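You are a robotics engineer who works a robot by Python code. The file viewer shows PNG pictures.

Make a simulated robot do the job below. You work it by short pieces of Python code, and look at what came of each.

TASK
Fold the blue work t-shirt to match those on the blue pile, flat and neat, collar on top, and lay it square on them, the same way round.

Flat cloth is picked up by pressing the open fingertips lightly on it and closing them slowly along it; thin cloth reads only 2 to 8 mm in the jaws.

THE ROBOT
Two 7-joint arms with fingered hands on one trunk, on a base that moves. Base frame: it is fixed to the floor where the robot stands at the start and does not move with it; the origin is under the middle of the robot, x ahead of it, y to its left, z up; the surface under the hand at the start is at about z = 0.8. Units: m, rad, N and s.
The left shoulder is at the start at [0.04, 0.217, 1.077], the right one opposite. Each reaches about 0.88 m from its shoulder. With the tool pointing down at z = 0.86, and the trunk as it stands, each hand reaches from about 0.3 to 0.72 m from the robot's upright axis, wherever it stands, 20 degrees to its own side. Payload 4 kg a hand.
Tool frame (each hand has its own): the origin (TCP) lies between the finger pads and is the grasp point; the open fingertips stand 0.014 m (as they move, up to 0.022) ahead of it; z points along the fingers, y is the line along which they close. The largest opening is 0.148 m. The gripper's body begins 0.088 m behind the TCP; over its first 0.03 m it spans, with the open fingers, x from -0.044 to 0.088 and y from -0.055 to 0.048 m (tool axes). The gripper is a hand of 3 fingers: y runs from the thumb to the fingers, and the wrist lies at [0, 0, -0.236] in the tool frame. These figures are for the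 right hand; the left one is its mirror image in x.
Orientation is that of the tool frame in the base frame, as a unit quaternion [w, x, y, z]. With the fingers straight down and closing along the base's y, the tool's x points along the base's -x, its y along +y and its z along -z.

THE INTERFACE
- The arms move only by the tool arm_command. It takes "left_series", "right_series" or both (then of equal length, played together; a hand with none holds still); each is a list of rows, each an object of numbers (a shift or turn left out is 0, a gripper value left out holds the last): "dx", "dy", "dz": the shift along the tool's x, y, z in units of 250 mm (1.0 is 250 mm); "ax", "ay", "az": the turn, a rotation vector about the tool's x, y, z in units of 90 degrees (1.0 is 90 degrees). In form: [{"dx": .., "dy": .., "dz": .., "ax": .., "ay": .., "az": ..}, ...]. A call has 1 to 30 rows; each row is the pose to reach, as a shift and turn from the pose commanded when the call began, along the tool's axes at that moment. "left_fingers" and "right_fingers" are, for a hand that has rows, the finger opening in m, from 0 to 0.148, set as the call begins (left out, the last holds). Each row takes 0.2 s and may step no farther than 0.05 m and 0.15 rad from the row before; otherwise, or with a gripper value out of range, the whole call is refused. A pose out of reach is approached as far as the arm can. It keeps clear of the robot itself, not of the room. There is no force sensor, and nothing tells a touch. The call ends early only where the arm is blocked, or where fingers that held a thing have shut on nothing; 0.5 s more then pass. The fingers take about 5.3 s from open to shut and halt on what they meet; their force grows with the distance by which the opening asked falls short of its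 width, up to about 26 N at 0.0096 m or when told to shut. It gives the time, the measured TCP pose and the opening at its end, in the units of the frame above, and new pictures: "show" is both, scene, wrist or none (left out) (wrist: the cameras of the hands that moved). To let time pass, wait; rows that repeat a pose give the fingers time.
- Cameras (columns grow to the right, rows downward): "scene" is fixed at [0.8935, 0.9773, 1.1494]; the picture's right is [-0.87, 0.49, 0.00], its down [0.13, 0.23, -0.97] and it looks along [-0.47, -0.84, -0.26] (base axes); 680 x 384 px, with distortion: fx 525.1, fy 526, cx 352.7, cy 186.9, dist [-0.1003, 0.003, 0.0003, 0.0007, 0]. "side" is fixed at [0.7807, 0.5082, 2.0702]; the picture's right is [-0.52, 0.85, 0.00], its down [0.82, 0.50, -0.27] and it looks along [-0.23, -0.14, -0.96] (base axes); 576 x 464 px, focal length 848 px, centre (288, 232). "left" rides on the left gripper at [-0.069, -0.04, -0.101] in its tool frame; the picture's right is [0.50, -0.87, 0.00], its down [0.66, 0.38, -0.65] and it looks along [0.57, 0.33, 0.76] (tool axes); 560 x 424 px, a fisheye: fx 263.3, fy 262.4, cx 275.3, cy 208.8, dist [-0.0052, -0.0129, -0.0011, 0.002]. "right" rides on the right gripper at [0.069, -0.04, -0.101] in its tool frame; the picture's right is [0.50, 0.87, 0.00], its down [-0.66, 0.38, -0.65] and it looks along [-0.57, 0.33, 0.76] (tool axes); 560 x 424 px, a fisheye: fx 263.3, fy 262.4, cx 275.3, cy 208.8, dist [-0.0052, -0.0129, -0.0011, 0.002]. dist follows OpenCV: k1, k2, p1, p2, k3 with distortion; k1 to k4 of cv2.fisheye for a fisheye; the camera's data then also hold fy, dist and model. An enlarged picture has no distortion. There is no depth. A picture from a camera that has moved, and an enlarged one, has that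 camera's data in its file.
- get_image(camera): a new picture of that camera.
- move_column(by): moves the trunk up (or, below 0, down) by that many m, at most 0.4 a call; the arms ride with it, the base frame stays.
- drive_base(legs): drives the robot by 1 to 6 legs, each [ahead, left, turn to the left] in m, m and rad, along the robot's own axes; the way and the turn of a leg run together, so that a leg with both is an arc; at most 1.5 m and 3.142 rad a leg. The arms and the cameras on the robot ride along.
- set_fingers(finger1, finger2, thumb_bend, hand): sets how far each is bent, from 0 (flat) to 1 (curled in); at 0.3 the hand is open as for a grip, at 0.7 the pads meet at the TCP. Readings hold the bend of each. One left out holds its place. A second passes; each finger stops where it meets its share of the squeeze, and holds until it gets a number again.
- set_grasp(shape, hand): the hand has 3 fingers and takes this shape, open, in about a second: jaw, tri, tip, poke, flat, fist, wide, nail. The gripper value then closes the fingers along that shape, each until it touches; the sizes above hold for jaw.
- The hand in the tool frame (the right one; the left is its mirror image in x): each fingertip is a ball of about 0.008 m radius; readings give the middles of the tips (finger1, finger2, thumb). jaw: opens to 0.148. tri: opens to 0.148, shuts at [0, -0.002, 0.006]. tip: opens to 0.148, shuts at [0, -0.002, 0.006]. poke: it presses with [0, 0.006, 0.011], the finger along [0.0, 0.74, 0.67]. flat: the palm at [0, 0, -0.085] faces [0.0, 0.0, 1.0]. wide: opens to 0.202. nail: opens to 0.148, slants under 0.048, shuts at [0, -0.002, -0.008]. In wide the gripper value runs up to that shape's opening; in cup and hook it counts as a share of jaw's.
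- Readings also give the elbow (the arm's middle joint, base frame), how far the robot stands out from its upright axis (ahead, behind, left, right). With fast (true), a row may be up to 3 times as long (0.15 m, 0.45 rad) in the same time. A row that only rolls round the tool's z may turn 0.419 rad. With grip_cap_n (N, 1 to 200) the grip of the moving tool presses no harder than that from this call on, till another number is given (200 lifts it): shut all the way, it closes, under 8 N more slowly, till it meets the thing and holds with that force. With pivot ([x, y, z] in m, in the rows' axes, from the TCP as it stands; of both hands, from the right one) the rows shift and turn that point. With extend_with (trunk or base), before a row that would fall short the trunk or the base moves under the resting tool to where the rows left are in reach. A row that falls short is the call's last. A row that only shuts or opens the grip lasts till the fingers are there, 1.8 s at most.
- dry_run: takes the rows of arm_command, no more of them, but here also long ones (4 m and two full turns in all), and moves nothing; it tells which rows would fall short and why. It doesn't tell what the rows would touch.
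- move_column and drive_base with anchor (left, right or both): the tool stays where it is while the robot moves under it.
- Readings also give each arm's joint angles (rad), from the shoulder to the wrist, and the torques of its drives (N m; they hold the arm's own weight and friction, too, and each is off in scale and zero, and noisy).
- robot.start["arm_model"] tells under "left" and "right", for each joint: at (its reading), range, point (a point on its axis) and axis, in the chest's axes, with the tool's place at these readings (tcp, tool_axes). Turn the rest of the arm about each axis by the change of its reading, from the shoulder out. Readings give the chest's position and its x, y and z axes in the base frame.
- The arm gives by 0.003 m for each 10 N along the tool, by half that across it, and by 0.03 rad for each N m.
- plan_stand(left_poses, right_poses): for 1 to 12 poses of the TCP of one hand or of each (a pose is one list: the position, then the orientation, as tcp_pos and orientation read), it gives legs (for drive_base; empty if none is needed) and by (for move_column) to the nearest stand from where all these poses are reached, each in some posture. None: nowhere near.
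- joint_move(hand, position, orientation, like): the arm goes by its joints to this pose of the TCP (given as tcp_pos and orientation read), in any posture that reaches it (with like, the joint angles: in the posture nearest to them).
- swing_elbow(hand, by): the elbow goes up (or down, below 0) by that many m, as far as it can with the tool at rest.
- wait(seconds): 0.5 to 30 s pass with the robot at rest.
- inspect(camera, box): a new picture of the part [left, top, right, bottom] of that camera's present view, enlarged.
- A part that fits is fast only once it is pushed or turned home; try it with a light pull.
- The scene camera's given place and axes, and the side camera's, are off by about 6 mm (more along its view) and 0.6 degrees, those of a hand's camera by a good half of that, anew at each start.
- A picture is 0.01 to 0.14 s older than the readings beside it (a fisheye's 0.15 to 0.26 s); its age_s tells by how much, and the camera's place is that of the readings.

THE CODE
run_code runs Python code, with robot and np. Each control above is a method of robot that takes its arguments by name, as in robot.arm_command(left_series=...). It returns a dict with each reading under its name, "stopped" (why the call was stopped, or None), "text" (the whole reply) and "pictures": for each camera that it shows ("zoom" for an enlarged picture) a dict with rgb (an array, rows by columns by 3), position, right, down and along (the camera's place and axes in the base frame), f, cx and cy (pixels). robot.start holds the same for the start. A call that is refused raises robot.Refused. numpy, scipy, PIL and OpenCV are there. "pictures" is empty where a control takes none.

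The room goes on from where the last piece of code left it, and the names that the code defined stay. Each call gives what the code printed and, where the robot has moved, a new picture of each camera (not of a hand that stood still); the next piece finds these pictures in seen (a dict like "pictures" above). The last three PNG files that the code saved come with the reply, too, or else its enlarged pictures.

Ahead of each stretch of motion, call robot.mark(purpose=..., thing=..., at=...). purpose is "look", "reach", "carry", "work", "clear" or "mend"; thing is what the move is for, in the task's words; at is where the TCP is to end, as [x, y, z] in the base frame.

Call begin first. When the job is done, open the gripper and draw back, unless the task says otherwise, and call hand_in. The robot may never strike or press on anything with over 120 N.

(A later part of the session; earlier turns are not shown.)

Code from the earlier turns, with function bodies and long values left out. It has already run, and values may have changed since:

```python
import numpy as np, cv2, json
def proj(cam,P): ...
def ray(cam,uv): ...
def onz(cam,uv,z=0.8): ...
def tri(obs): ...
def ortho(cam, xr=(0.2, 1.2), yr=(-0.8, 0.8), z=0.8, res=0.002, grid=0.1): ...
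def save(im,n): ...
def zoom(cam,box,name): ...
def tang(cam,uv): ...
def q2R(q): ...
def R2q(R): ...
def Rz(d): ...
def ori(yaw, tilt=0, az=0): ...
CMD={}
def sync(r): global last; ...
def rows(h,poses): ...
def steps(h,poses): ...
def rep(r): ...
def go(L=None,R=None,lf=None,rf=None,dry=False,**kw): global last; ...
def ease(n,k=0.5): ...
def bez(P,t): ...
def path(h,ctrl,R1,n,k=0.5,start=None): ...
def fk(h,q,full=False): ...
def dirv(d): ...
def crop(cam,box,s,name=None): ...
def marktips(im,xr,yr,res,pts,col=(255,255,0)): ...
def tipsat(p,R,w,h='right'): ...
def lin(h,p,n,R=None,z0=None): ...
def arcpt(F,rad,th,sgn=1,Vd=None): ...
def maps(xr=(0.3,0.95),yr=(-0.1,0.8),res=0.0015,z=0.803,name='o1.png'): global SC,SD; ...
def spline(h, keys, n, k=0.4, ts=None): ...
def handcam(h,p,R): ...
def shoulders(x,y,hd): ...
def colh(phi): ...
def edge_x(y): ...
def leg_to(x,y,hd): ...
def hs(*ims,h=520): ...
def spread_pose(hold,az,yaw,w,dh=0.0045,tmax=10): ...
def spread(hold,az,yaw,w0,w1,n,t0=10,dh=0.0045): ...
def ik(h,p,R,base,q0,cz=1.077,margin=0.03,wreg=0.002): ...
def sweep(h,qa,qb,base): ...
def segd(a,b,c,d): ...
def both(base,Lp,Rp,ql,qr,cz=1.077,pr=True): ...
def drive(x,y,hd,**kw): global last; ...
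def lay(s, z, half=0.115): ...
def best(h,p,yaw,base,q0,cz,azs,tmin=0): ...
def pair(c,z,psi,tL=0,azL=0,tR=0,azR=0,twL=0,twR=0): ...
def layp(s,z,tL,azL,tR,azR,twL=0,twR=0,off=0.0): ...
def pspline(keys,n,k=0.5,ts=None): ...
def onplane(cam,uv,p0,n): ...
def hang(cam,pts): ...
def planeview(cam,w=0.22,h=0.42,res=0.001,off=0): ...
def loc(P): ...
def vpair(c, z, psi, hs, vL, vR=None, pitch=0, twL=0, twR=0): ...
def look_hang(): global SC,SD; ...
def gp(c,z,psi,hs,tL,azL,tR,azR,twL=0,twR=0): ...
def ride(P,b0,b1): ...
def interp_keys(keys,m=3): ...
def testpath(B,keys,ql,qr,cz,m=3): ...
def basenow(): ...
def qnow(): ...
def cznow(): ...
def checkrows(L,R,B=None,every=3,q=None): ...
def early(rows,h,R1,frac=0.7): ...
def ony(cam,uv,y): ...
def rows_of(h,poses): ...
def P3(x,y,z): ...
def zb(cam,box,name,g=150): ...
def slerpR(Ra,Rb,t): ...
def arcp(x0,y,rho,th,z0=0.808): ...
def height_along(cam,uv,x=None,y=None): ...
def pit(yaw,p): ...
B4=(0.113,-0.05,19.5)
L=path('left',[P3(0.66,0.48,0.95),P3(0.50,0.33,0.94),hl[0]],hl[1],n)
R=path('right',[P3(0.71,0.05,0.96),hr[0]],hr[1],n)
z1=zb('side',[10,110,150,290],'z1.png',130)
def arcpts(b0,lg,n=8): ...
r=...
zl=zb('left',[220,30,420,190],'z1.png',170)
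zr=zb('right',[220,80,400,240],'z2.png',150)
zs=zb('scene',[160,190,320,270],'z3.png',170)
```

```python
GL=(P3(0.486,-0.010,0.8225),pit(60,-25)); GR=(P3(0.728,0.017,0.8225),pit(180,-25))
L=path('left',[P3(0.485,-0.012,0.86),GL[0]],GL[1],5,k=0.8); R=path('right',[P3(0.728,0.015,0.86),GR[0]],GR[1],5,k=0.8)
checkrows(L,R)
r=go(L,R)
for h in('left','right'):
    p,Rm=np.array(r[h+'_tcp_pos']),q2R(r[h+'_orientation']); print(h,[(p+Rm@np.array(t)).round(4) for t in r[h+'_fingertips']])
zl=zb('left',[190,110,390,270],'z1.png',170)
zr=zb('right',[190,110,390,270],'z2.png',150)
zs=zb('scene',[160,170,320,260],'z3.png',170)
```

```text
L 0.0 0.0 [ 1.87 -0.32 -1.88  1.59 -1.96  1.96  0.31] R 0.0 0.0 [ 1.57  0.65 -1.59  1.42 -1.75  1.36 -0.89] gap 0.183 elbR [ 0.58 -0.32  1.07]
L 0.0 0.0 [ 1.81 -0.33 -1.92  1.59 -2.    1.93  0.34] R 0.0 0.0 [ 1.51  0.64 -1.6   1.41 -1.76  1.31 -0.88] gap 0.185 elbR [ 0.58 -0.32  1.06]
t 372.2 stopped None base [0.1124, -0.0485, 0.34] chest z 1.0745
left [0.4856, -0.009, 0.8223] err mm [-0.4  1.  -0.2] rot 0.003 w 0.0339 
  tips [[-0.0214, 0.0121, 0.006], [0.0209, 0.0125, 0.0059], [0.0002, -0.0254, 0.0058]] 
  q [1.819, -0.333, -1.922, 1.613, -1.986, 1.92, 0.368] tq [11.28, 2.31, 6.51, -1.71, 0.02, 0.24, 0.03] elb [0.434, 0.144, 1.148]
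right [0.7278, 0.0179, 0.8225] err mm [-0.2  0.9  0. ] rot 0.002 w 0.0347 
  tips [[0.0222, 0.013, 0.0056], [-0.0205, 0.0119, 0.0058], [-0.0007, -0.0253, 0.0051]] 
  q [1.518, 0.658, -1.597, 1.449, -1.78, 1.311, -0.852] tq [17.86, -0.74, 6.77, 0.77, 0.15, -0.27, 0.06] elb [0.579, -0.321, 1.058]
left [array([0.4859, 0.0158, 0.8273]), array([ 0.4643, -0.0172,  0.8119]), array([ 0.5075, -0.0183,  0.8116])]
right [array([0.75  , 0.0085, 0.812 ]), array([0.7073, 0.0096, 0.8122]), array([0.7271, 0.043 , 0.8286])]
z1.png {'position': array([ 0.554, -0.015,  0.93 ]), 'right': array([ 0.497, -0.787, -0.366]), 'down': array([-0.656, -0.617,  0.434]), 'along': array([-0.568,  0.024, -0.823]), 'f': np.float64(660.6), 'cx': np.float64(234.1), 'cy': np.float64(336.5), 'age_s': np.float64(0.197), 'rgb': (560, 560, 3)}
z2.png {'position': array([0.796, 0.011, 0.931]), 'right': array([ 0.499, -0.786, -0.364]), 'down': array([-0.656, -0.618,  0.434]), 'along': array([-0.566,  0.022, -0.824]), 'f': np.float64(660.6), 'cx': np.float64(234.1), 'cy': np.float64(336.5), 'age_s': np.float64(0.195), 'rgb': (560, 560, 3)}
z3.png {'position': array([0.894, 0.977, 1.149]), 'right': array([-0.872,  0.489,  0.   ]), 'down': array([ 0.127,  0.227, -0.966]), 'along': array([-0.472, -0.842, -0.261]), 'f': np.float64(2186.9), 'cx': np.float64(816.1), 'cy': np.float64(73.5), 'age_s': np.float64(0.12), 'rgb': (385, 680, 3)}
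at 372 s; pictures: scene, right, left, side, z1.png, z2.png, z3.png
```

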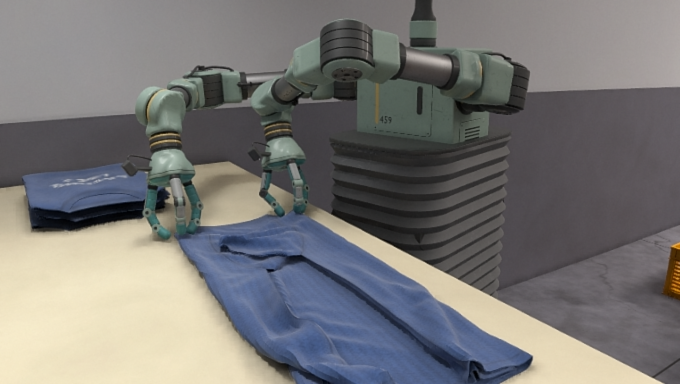

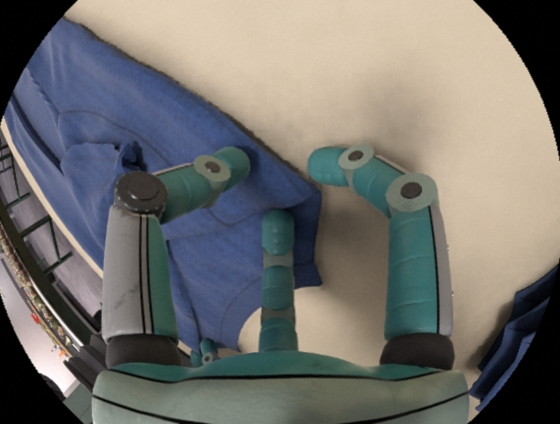

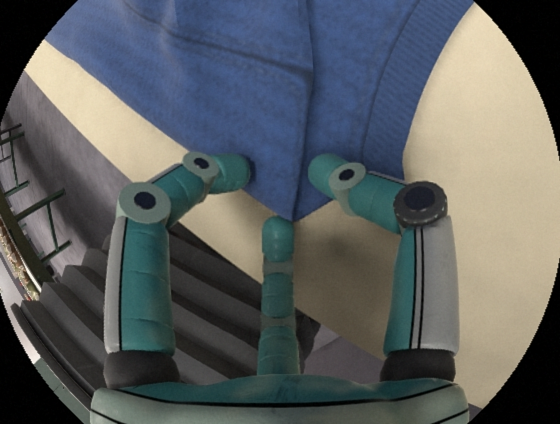

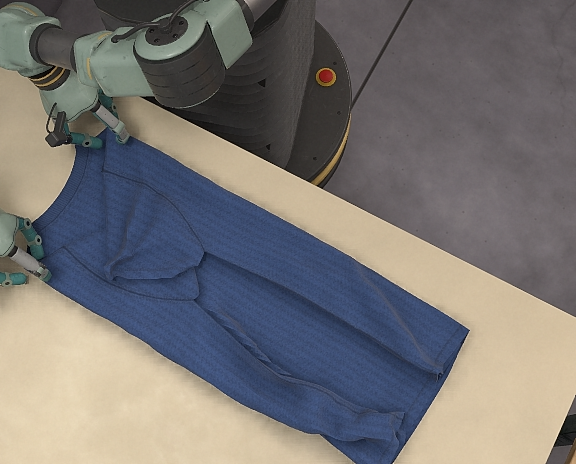

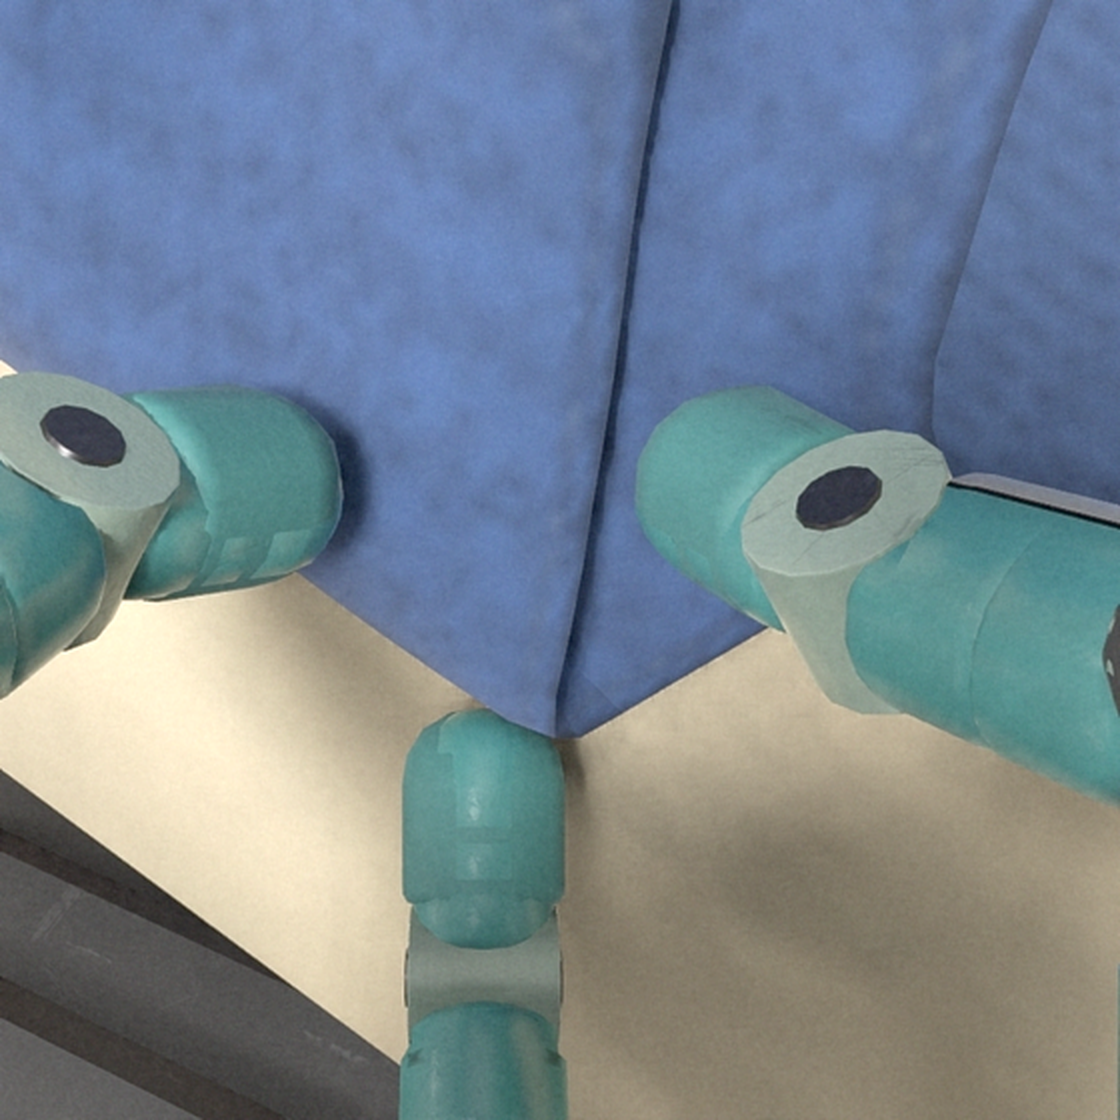

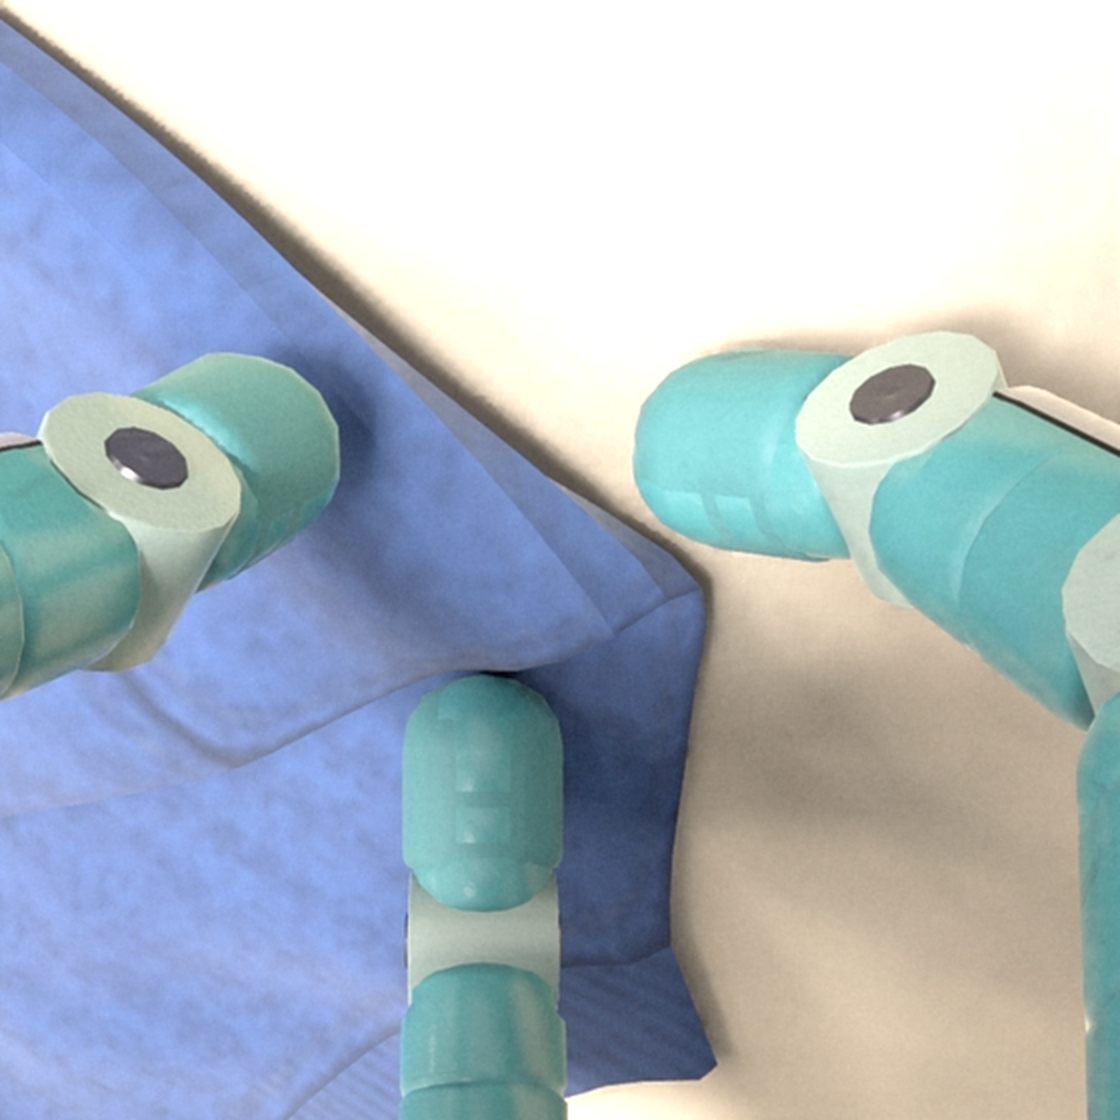

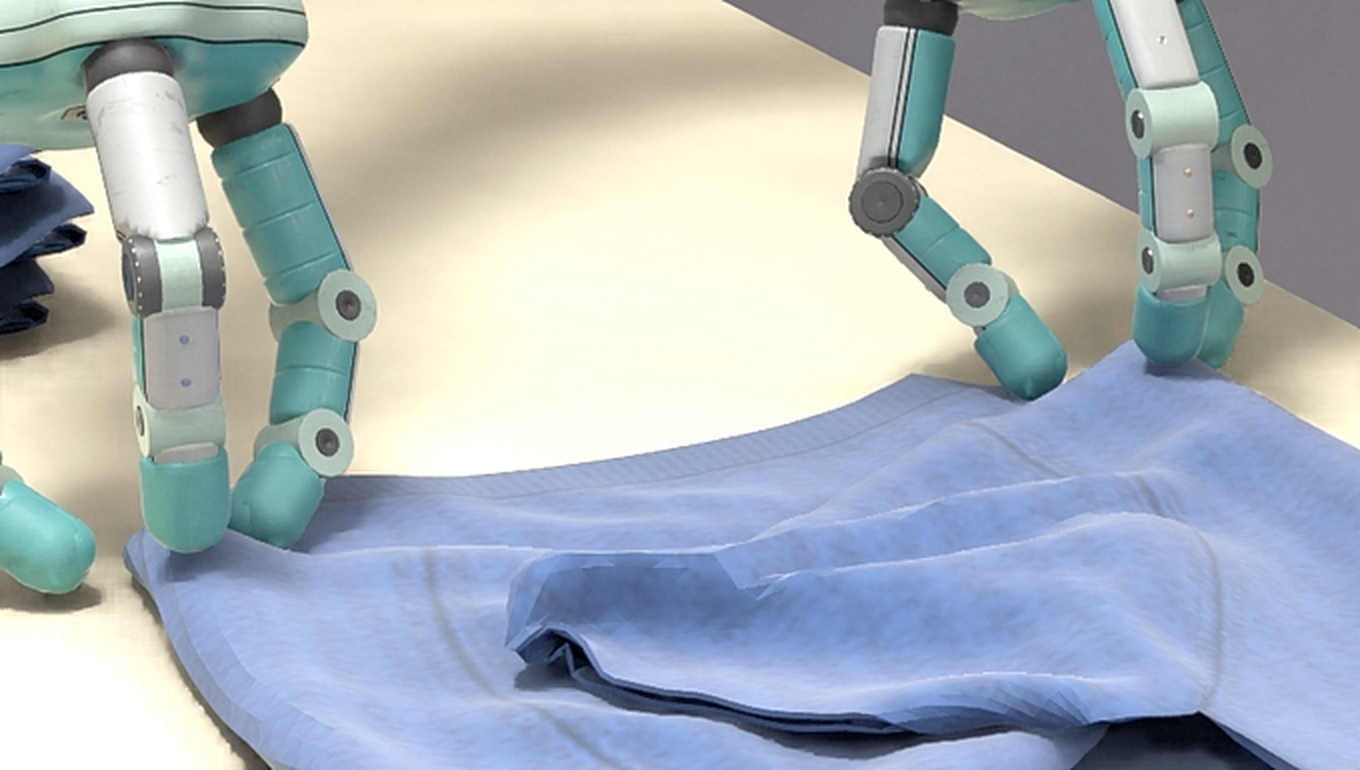

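```python
pl=CMD['left'][0]; pr_=CMD['right'][0]
L=lin('left',pl+[0.001,0.002,-0.0035],5); R=lin('right',pr_+[-0.002,0.002,-0.0035],5)
r=go(L,R,lf=0,rf=0)
zl=zb('left',[190,110,390,270],'z1.png',170)
zr=zb('right',[190,110,390,270],'z2.png',150)
zs=zb('scene',[160,170,320,260],'z3.png',170)
```

```text
t 375.7 stopped None base [0.1124, -0.0485, 0.34] chest z 1.0745
left [0.4868, -0.007, 0.8195] err mm [-0.2  1.   0.5] rot 0.003 w 0.0 
  tips [[-0.0061, 0.0052, 0.0082], [0.008, 0.0055, 0.0069], [-0.0003, -0.0089, 0.0068]] 
  q [1.813, -0.33, -1.927, 1.611, -1.99, 1.915, 0.367] tq [10.99, 2.54, 5.52, -1.95, 0.04, 0.15, 0.01] elb [0.434, 0.146, 1.146]
right [0.7261, 0.0198, 0.8197] err mm [0.1 0.8 0.7] rot 0.002 w 0.0 
  tips [[0.0054, 0.006, 0.008], [-0.0085, -0.0004, 0.0073], [0.0002, -0.0014, 0.0065]] 
  q [1.513, 0.654, -1.597, 1.454, -1.785, 1.306, -0.841] tq [17.29, -0.45, 6.73, 1.33, 0.25, -0.13, 0.07] elb [0.579, -0.32, 1.057]
z1.png {'position': array([ 0.556, -0.014,  0.928]), 'right': array([ 0.497, -0.787, -0.366]), 'down': array([-0.656, -0.617,  0.434]), 'along': array([-0.568,  0.024, -0.823]), 'f': np.float64(660.6), 'cx': np.float64(234.1), 'cy': np.float64(336.5), 'age_s': np.float64(0.188), 'rgb': (560, 560, 3)}
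z2.png {'position': array([0.795, 0.013, 0.928]), 'right': array([ 0.499, -0.786, -0.365]), 'down': array([-0.656, -0.618,  0.434]), 'along': array([-0.567,  0.022, -0.824]), 'f': np.float64(660.6), 'cx': np.float64(234.1), 'cy': np.float64(336.5), 'age_s': np.float64(0.222), 'rgb': (560, 560, 3)}
z3.png {'position': array([0.894, 0.977, 1.149]), 'right': array([-0.872,  0.489,  0.   ]), 'down': array([ 0.127,  0.227, -0.966]), 'along': array([-0.472, -0.842, -0.261]), 'f': np.float64(2186.9), 'cx': np.float64(816.1), 'cy': np.float64(73.5), 'age_s': np.float64(0.114), 'rgb': (385, 680, 3)}
at 377 s; pictures: scene, right, left, side, z1.png, z2.png, z3.png
```

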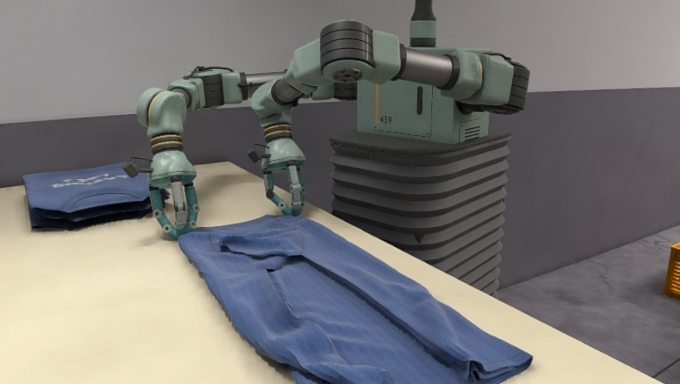

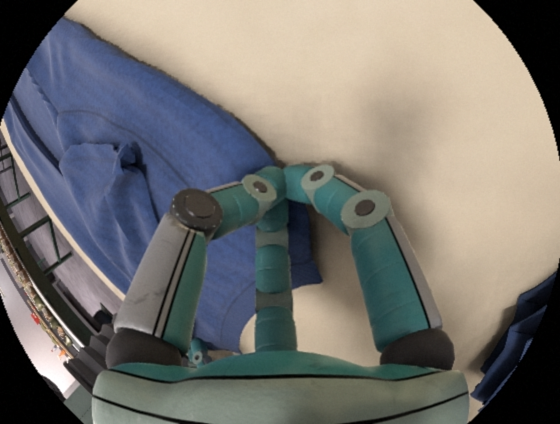

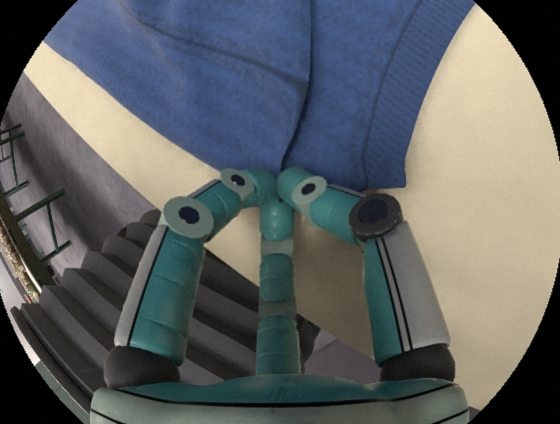

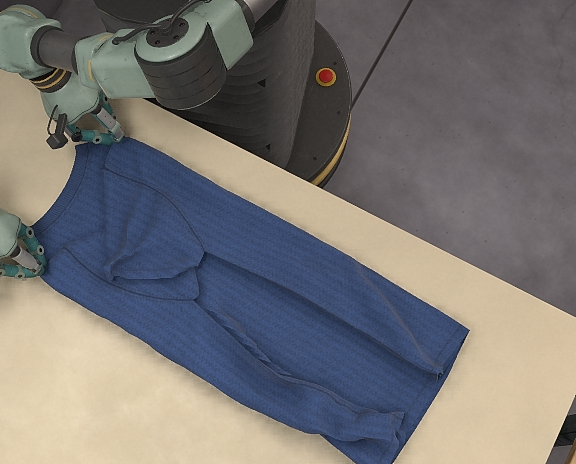

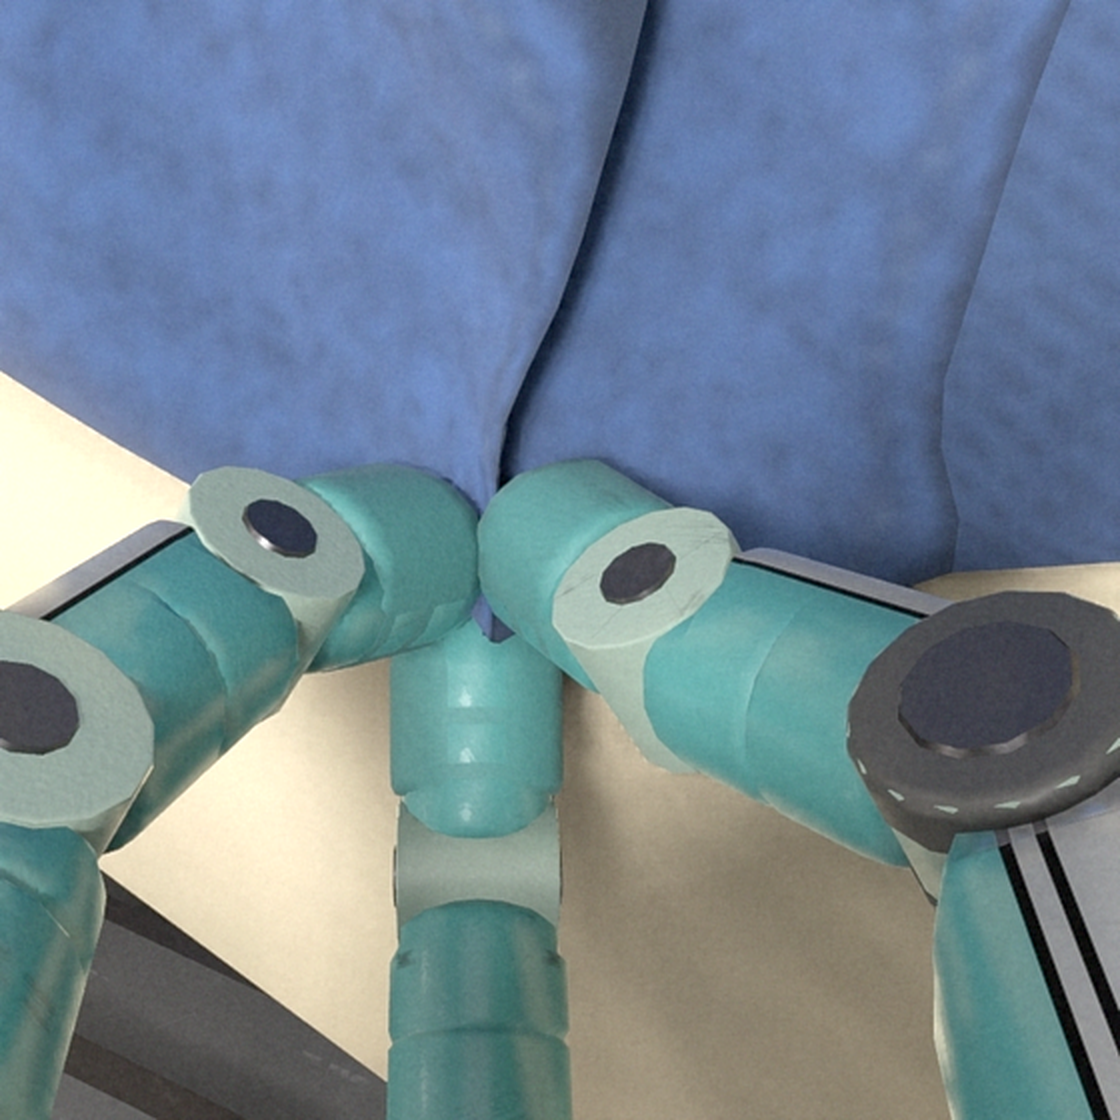

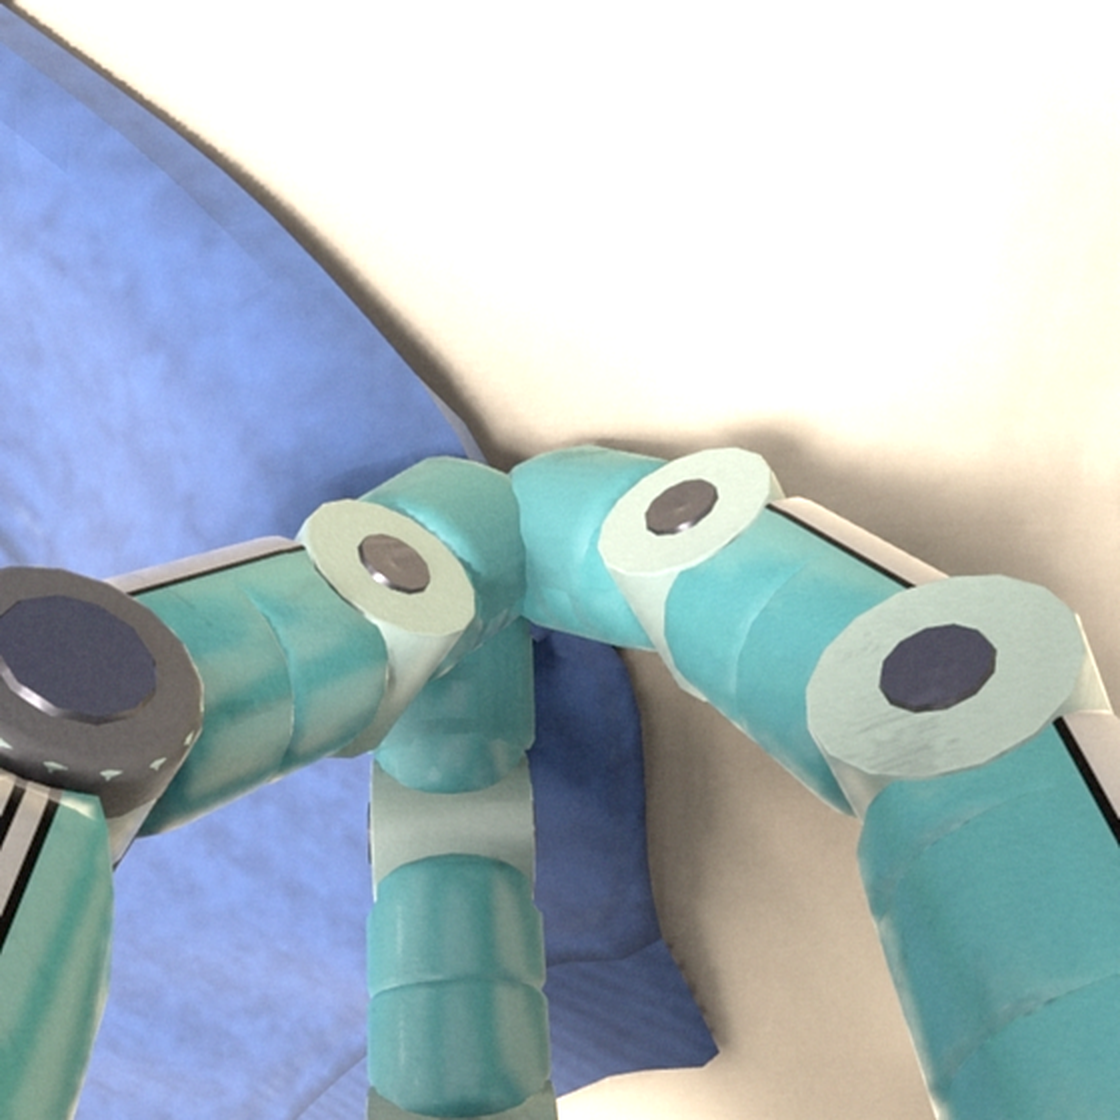

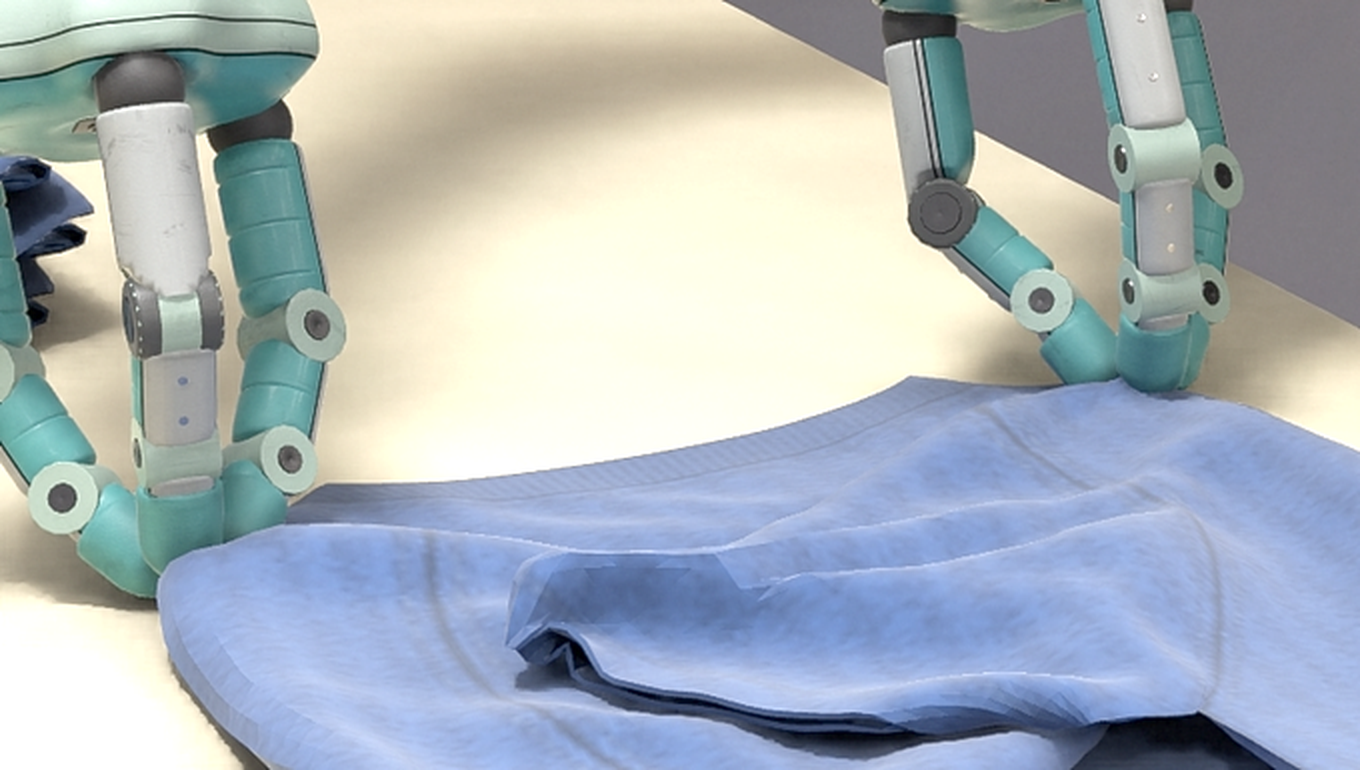

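```python
robot.mark(purpose='work',thing='blue t-shirt: fold the collar end over onto the hem',at=[0.463,0.64,0.862])
K=((P3(0.479,0.012,0.872),pit(60,-12)),(P3(0.730,0.032,0.872),pit(180,-12)))
L=path('left',[P3(0.484,-0.006,0.845),K[0][0]],K[0][1],4); R=path('right',[P3(0.727,0.02,0.845),K[1][0]],K[1][1],4)
checkrows(L,R)
r=go(L,R)
zs=zb('scene',[150,140,330,280],'z3.png',170)
```

```text
L 0.0 0.0 [ 1.84 -0.14 -1.79  1.75 -1.96  1.86  0.38] R 0.0 0.0 [ 1.66  0.51 -1.7   1.31 -1.8   1.52 -0.9 ] gap 0.201 elbR [ 0.58 -0.27  1.1 ]
L 0.0 0.0 [ 1.84 -0.08 -1.76  1.79 -1.95  1.84  0.38] R 0.0 0.0 [ 1.7   0.46 -1.73  1.27 -1.81  1.58 -0.92] gap 0.204 elbR [ 0.58 -0.26  1.11]
t 378.8 stopped None base [0.1124, -0.0485, 0.34] chest z 1.0745
left [0.4789, 0.0135, 0.8722] err mm [-0.1  1.5  0.2] rot 0.007 w 0.0 
  tips [[-0.0061, 0.0052, 0.0082], [0.008, 0.0055, 0.0069], [-0.0003, -0.0089, 0.0068]] 
  q [1.854, -0.089, -1.754, 1.812, -1.943, 1.843, 0.394] tq [11.07, 2.15, 6.62, -2.17, 0.03, 0.08, 0.06] elb [0.425, 0.23, 1.171]
right [0.7297, 0.0334, 0.872] err mm [-0.3  1.4  0. ] rot 0.005 w 0.0 
  tips [[0.0036, 0.0061, 0.0077], [-0.0086, 0.0002, 0.0066], [0.0002, -0.0014, 0.0065]] 
  q [1.707, 0.483, -1.721, 1.307, -1.815, 1.581, -0.897] tq [20.04, -1.17, 6.56, -0.2, 0.11, 0.03, 0.11] elb [0.586, -0.258, 1.117]
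z3.png {'position': array([0.894, 0.977, 1.149]), 'right': array([-0.872,  0.489,  0.   ]), 'down': array([ 0.127,  0.227, -0.966]), 'along': array([-0.472, -0.842, -0.261]), 'f': np.float64(1419.4), 'cx': np.float64(650.0), 'cy': np.float64(128.8), 'age_s': np.float64(0.135), 'rgb': (385, 680, 3)}
at 379 s; pictures: scene, right, left, side, z3.png
```

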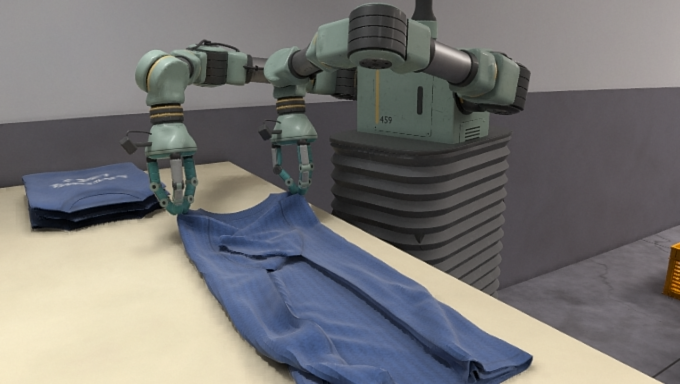

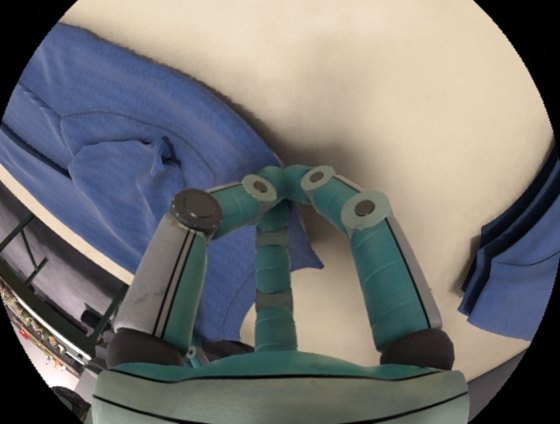

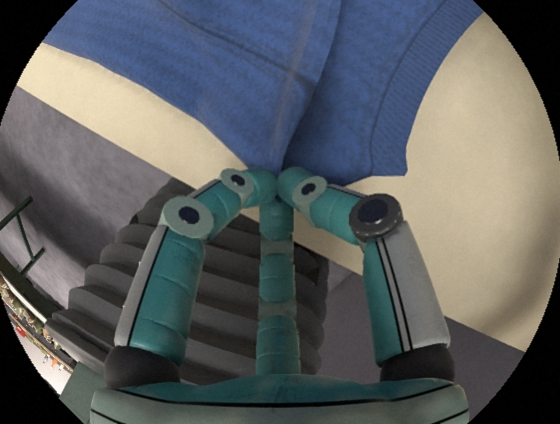

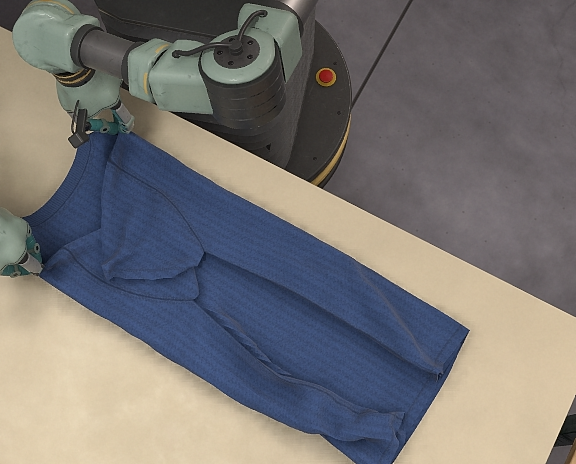

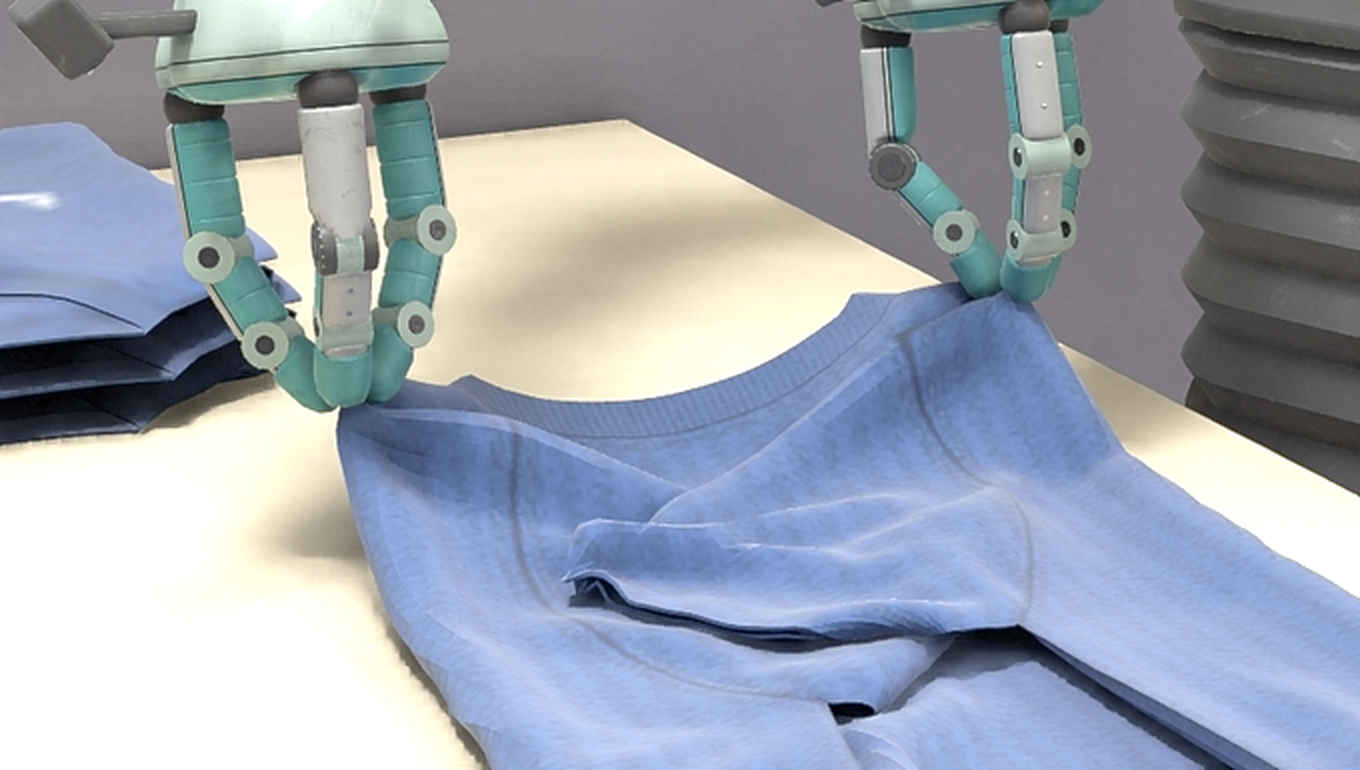

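```python
K=((P3(0.473,0.078,0.928),pit(60,8)),(P3(0.731,0.084,0.928),pit(180,8)))
L=path('left',[P3(0.476,0.035,0.91),K[0][0]],K[0][1],5); R=path('right',[P3(0.731,0.05,0.91),K[1][0]],K[1][1],5)
checkrows(L,R)
d=go(L,R,dry=True)
if 'every row is in reach' in d['text']:
    r=go(L,R)
    zs=zb('scene',[150,140,370,300],'z3.png',170)
```

```text
L 0.0 0.0 [ 1.83  0.17 -1.63  1.93 -1.88  1.77  0.33] R 0.0 0.0 [ 1.82  0.21 -1.87  0.98 -1.82  1.83 -1.09] gap 0.203 elbR [ 0.57 -0.17  1.15]
L 0.0 0.0 [ 1.8   0.33 -1.56  1.98 -1.83  1.72  0.25] R 0.0 0.0 [ 1.83 -0.   -1.99  0.67 -1.84  2.02 -1.3 ] gap 0.189 elbR [ 0.55 -0.09  1.16]
[('left', (np.float64(0.0215), 0.087)), ('right', (np.float64(0.019), 0.087))]
every row is in reach
left fingertips at the last pose, as now bent (base frame): [[0.471, 0.086, 0.919], [0.464, 0.075, 0.922], [0.48, 0.075, 0.922]]
right fingertips at the last pose, as now bent (base frame): [[0.735, 0.078, 0.921], [0.722, 0.083, 0.921], [0.731, 0.086, 0.922]]
t 381.3 stopped None base [0.1124, -0.0485, 0.34] chest z 1.0747
left [0.4724, 0.0798, 0.9285] err mm [-0.6  1.8  0.5] rot 0.004 w 0.0 
  tips [[-0.0061, 0.0052, 0.0082], [0.007, 0.006, 0.0067], [-0.0003, -0.0089, 0.0068]] 
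  q [1.792, 0.332, -1.534, 2.0, -1.845, 1.74, 0.265] tq [12.66, 0.22, 7.3, -2.1, 0.09, -0.22, -0.02] elb [0.371, 0.373, 1.155]
right [0.7309, 0.0852, 0.9282] err mm [-0.1  1.2  0.2] rot 0.004 w 0.0 
  tips [[0.0036, 0.0061, 0.0077], [-0.0086, 0.0002, 0.0066], [0.0002, -0.0014, 0.0065]] 
  q [1.855, 0.033, -1.983, 0.754, -1.829, 1.998, -1.239] tq [21.35, 1.16, 4.12, -1.42, -0.09, 0.02, 0.12] elb [0.551, -0.102, 1.166]
z3.png {'position': array([0.894, 0.977, 1.149]), 'right': array([-0.872,  0.489,  0.   ]), 'down': array([ 0.127,  0.227, -0.966]), 'along': array([-0.472, -0.842, -0.261]), 'f': np.float64(1240.6), 'cx': np.float64(564.0), 'cy': np.float64(112.6), 'age_s': np.float64(0.112), 'rgb': (385, 680, 3)}
at 381 s; pictures: scene, right, left, side, z3.png
```

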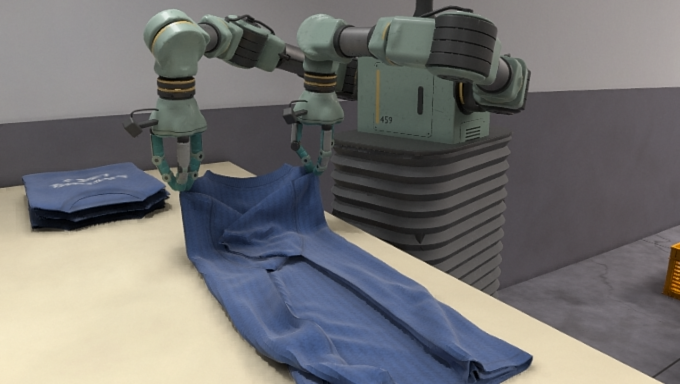

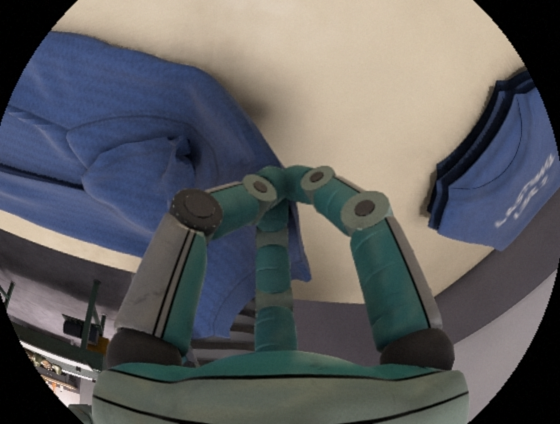

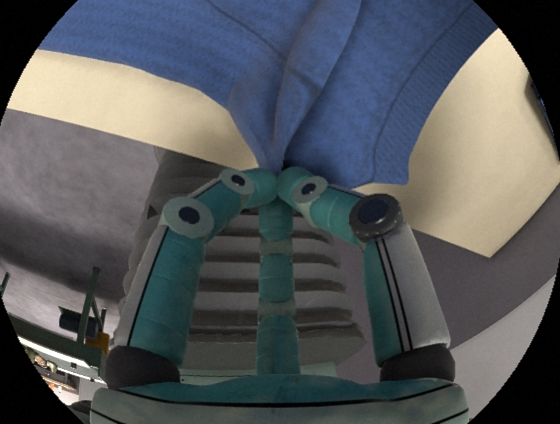

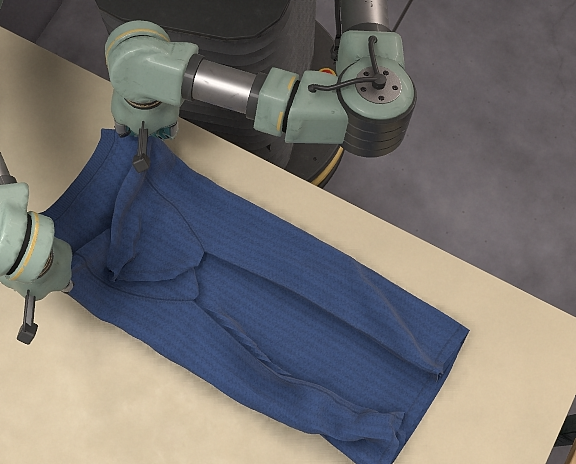

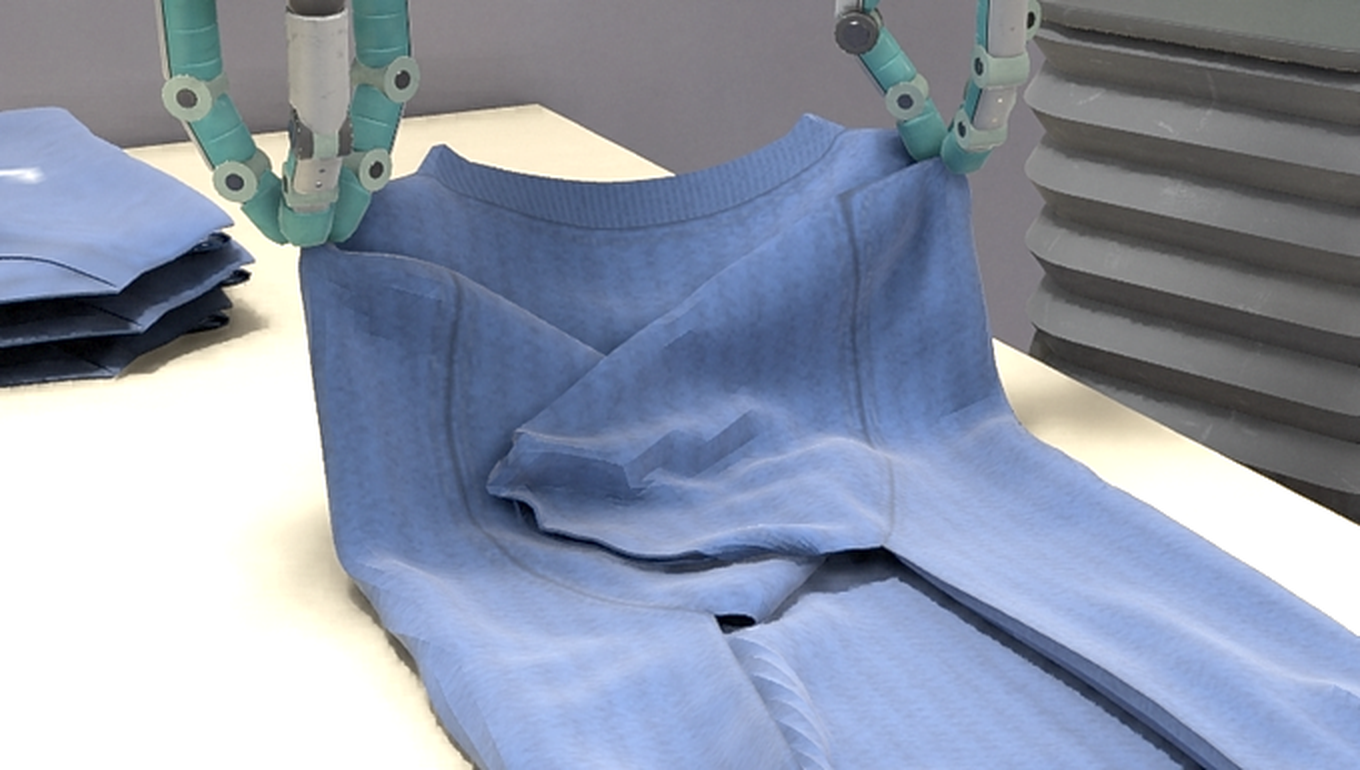

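```python
r=drive(0.108,0.145,19.2)
zs=zb('scene',[150,140,400,330],'z3.png',170)
```

```text
t 383.4 stopped None base [0.108, 0.1496, 0.345] chest z 1.0747
left [0.4676, 0.2739, 0.9279] err mm [0. 0. 0.] rot 0.0 w 0.0 
  tips [[-0.0061, 0.0052, 0.0082], [0.007, 0.006, 0.0067], [-0.0003, -0.0089, 0.0068]] 
  q [1.791, 0.332, -1.534, 1.997, -1.845, 1.74, 0.264] tq [12.22, 0.06, 8.11, -1.34, 0.13, -0.19, 0.02] elb [0.367, 0.566, 1.154]
right [0.7253, 0.2782, 0.9279] err mm [0. 0. 0.] rot 0.0 w 0.0 
  tips [[0.0036, 0.0061, 0.0077], [-0.009, -0.0008, 0.0071], [0.0002, -0.0014, 0.0065]] 
  q [1.854, 0.033, -1.983, 0.754, -1.829, 1.998, -1.239] tq [21.54, 1.2, 4.1, -1.65, -0.12, 0.07, 0.1] elb [0.545, 0.091, 1.166]
z3.png {'position': array([0.894, 0.977, 1.149]), 'right': array([-0.872,  0.489,  0.   ]), 'down': array([ 0.127,  0.227, -0.966]), 'along': array([-0.472, -0.842, -0.261]), 'f': np.float64(1041.7), 'cx': np.float64(498.7), 'cy': np.float64(94.4), 'age_s': np.float64(0.111), 'rgb': (385, 680, 3)}
at 384 s; pictures: scene, right, left, side, z3.png
```

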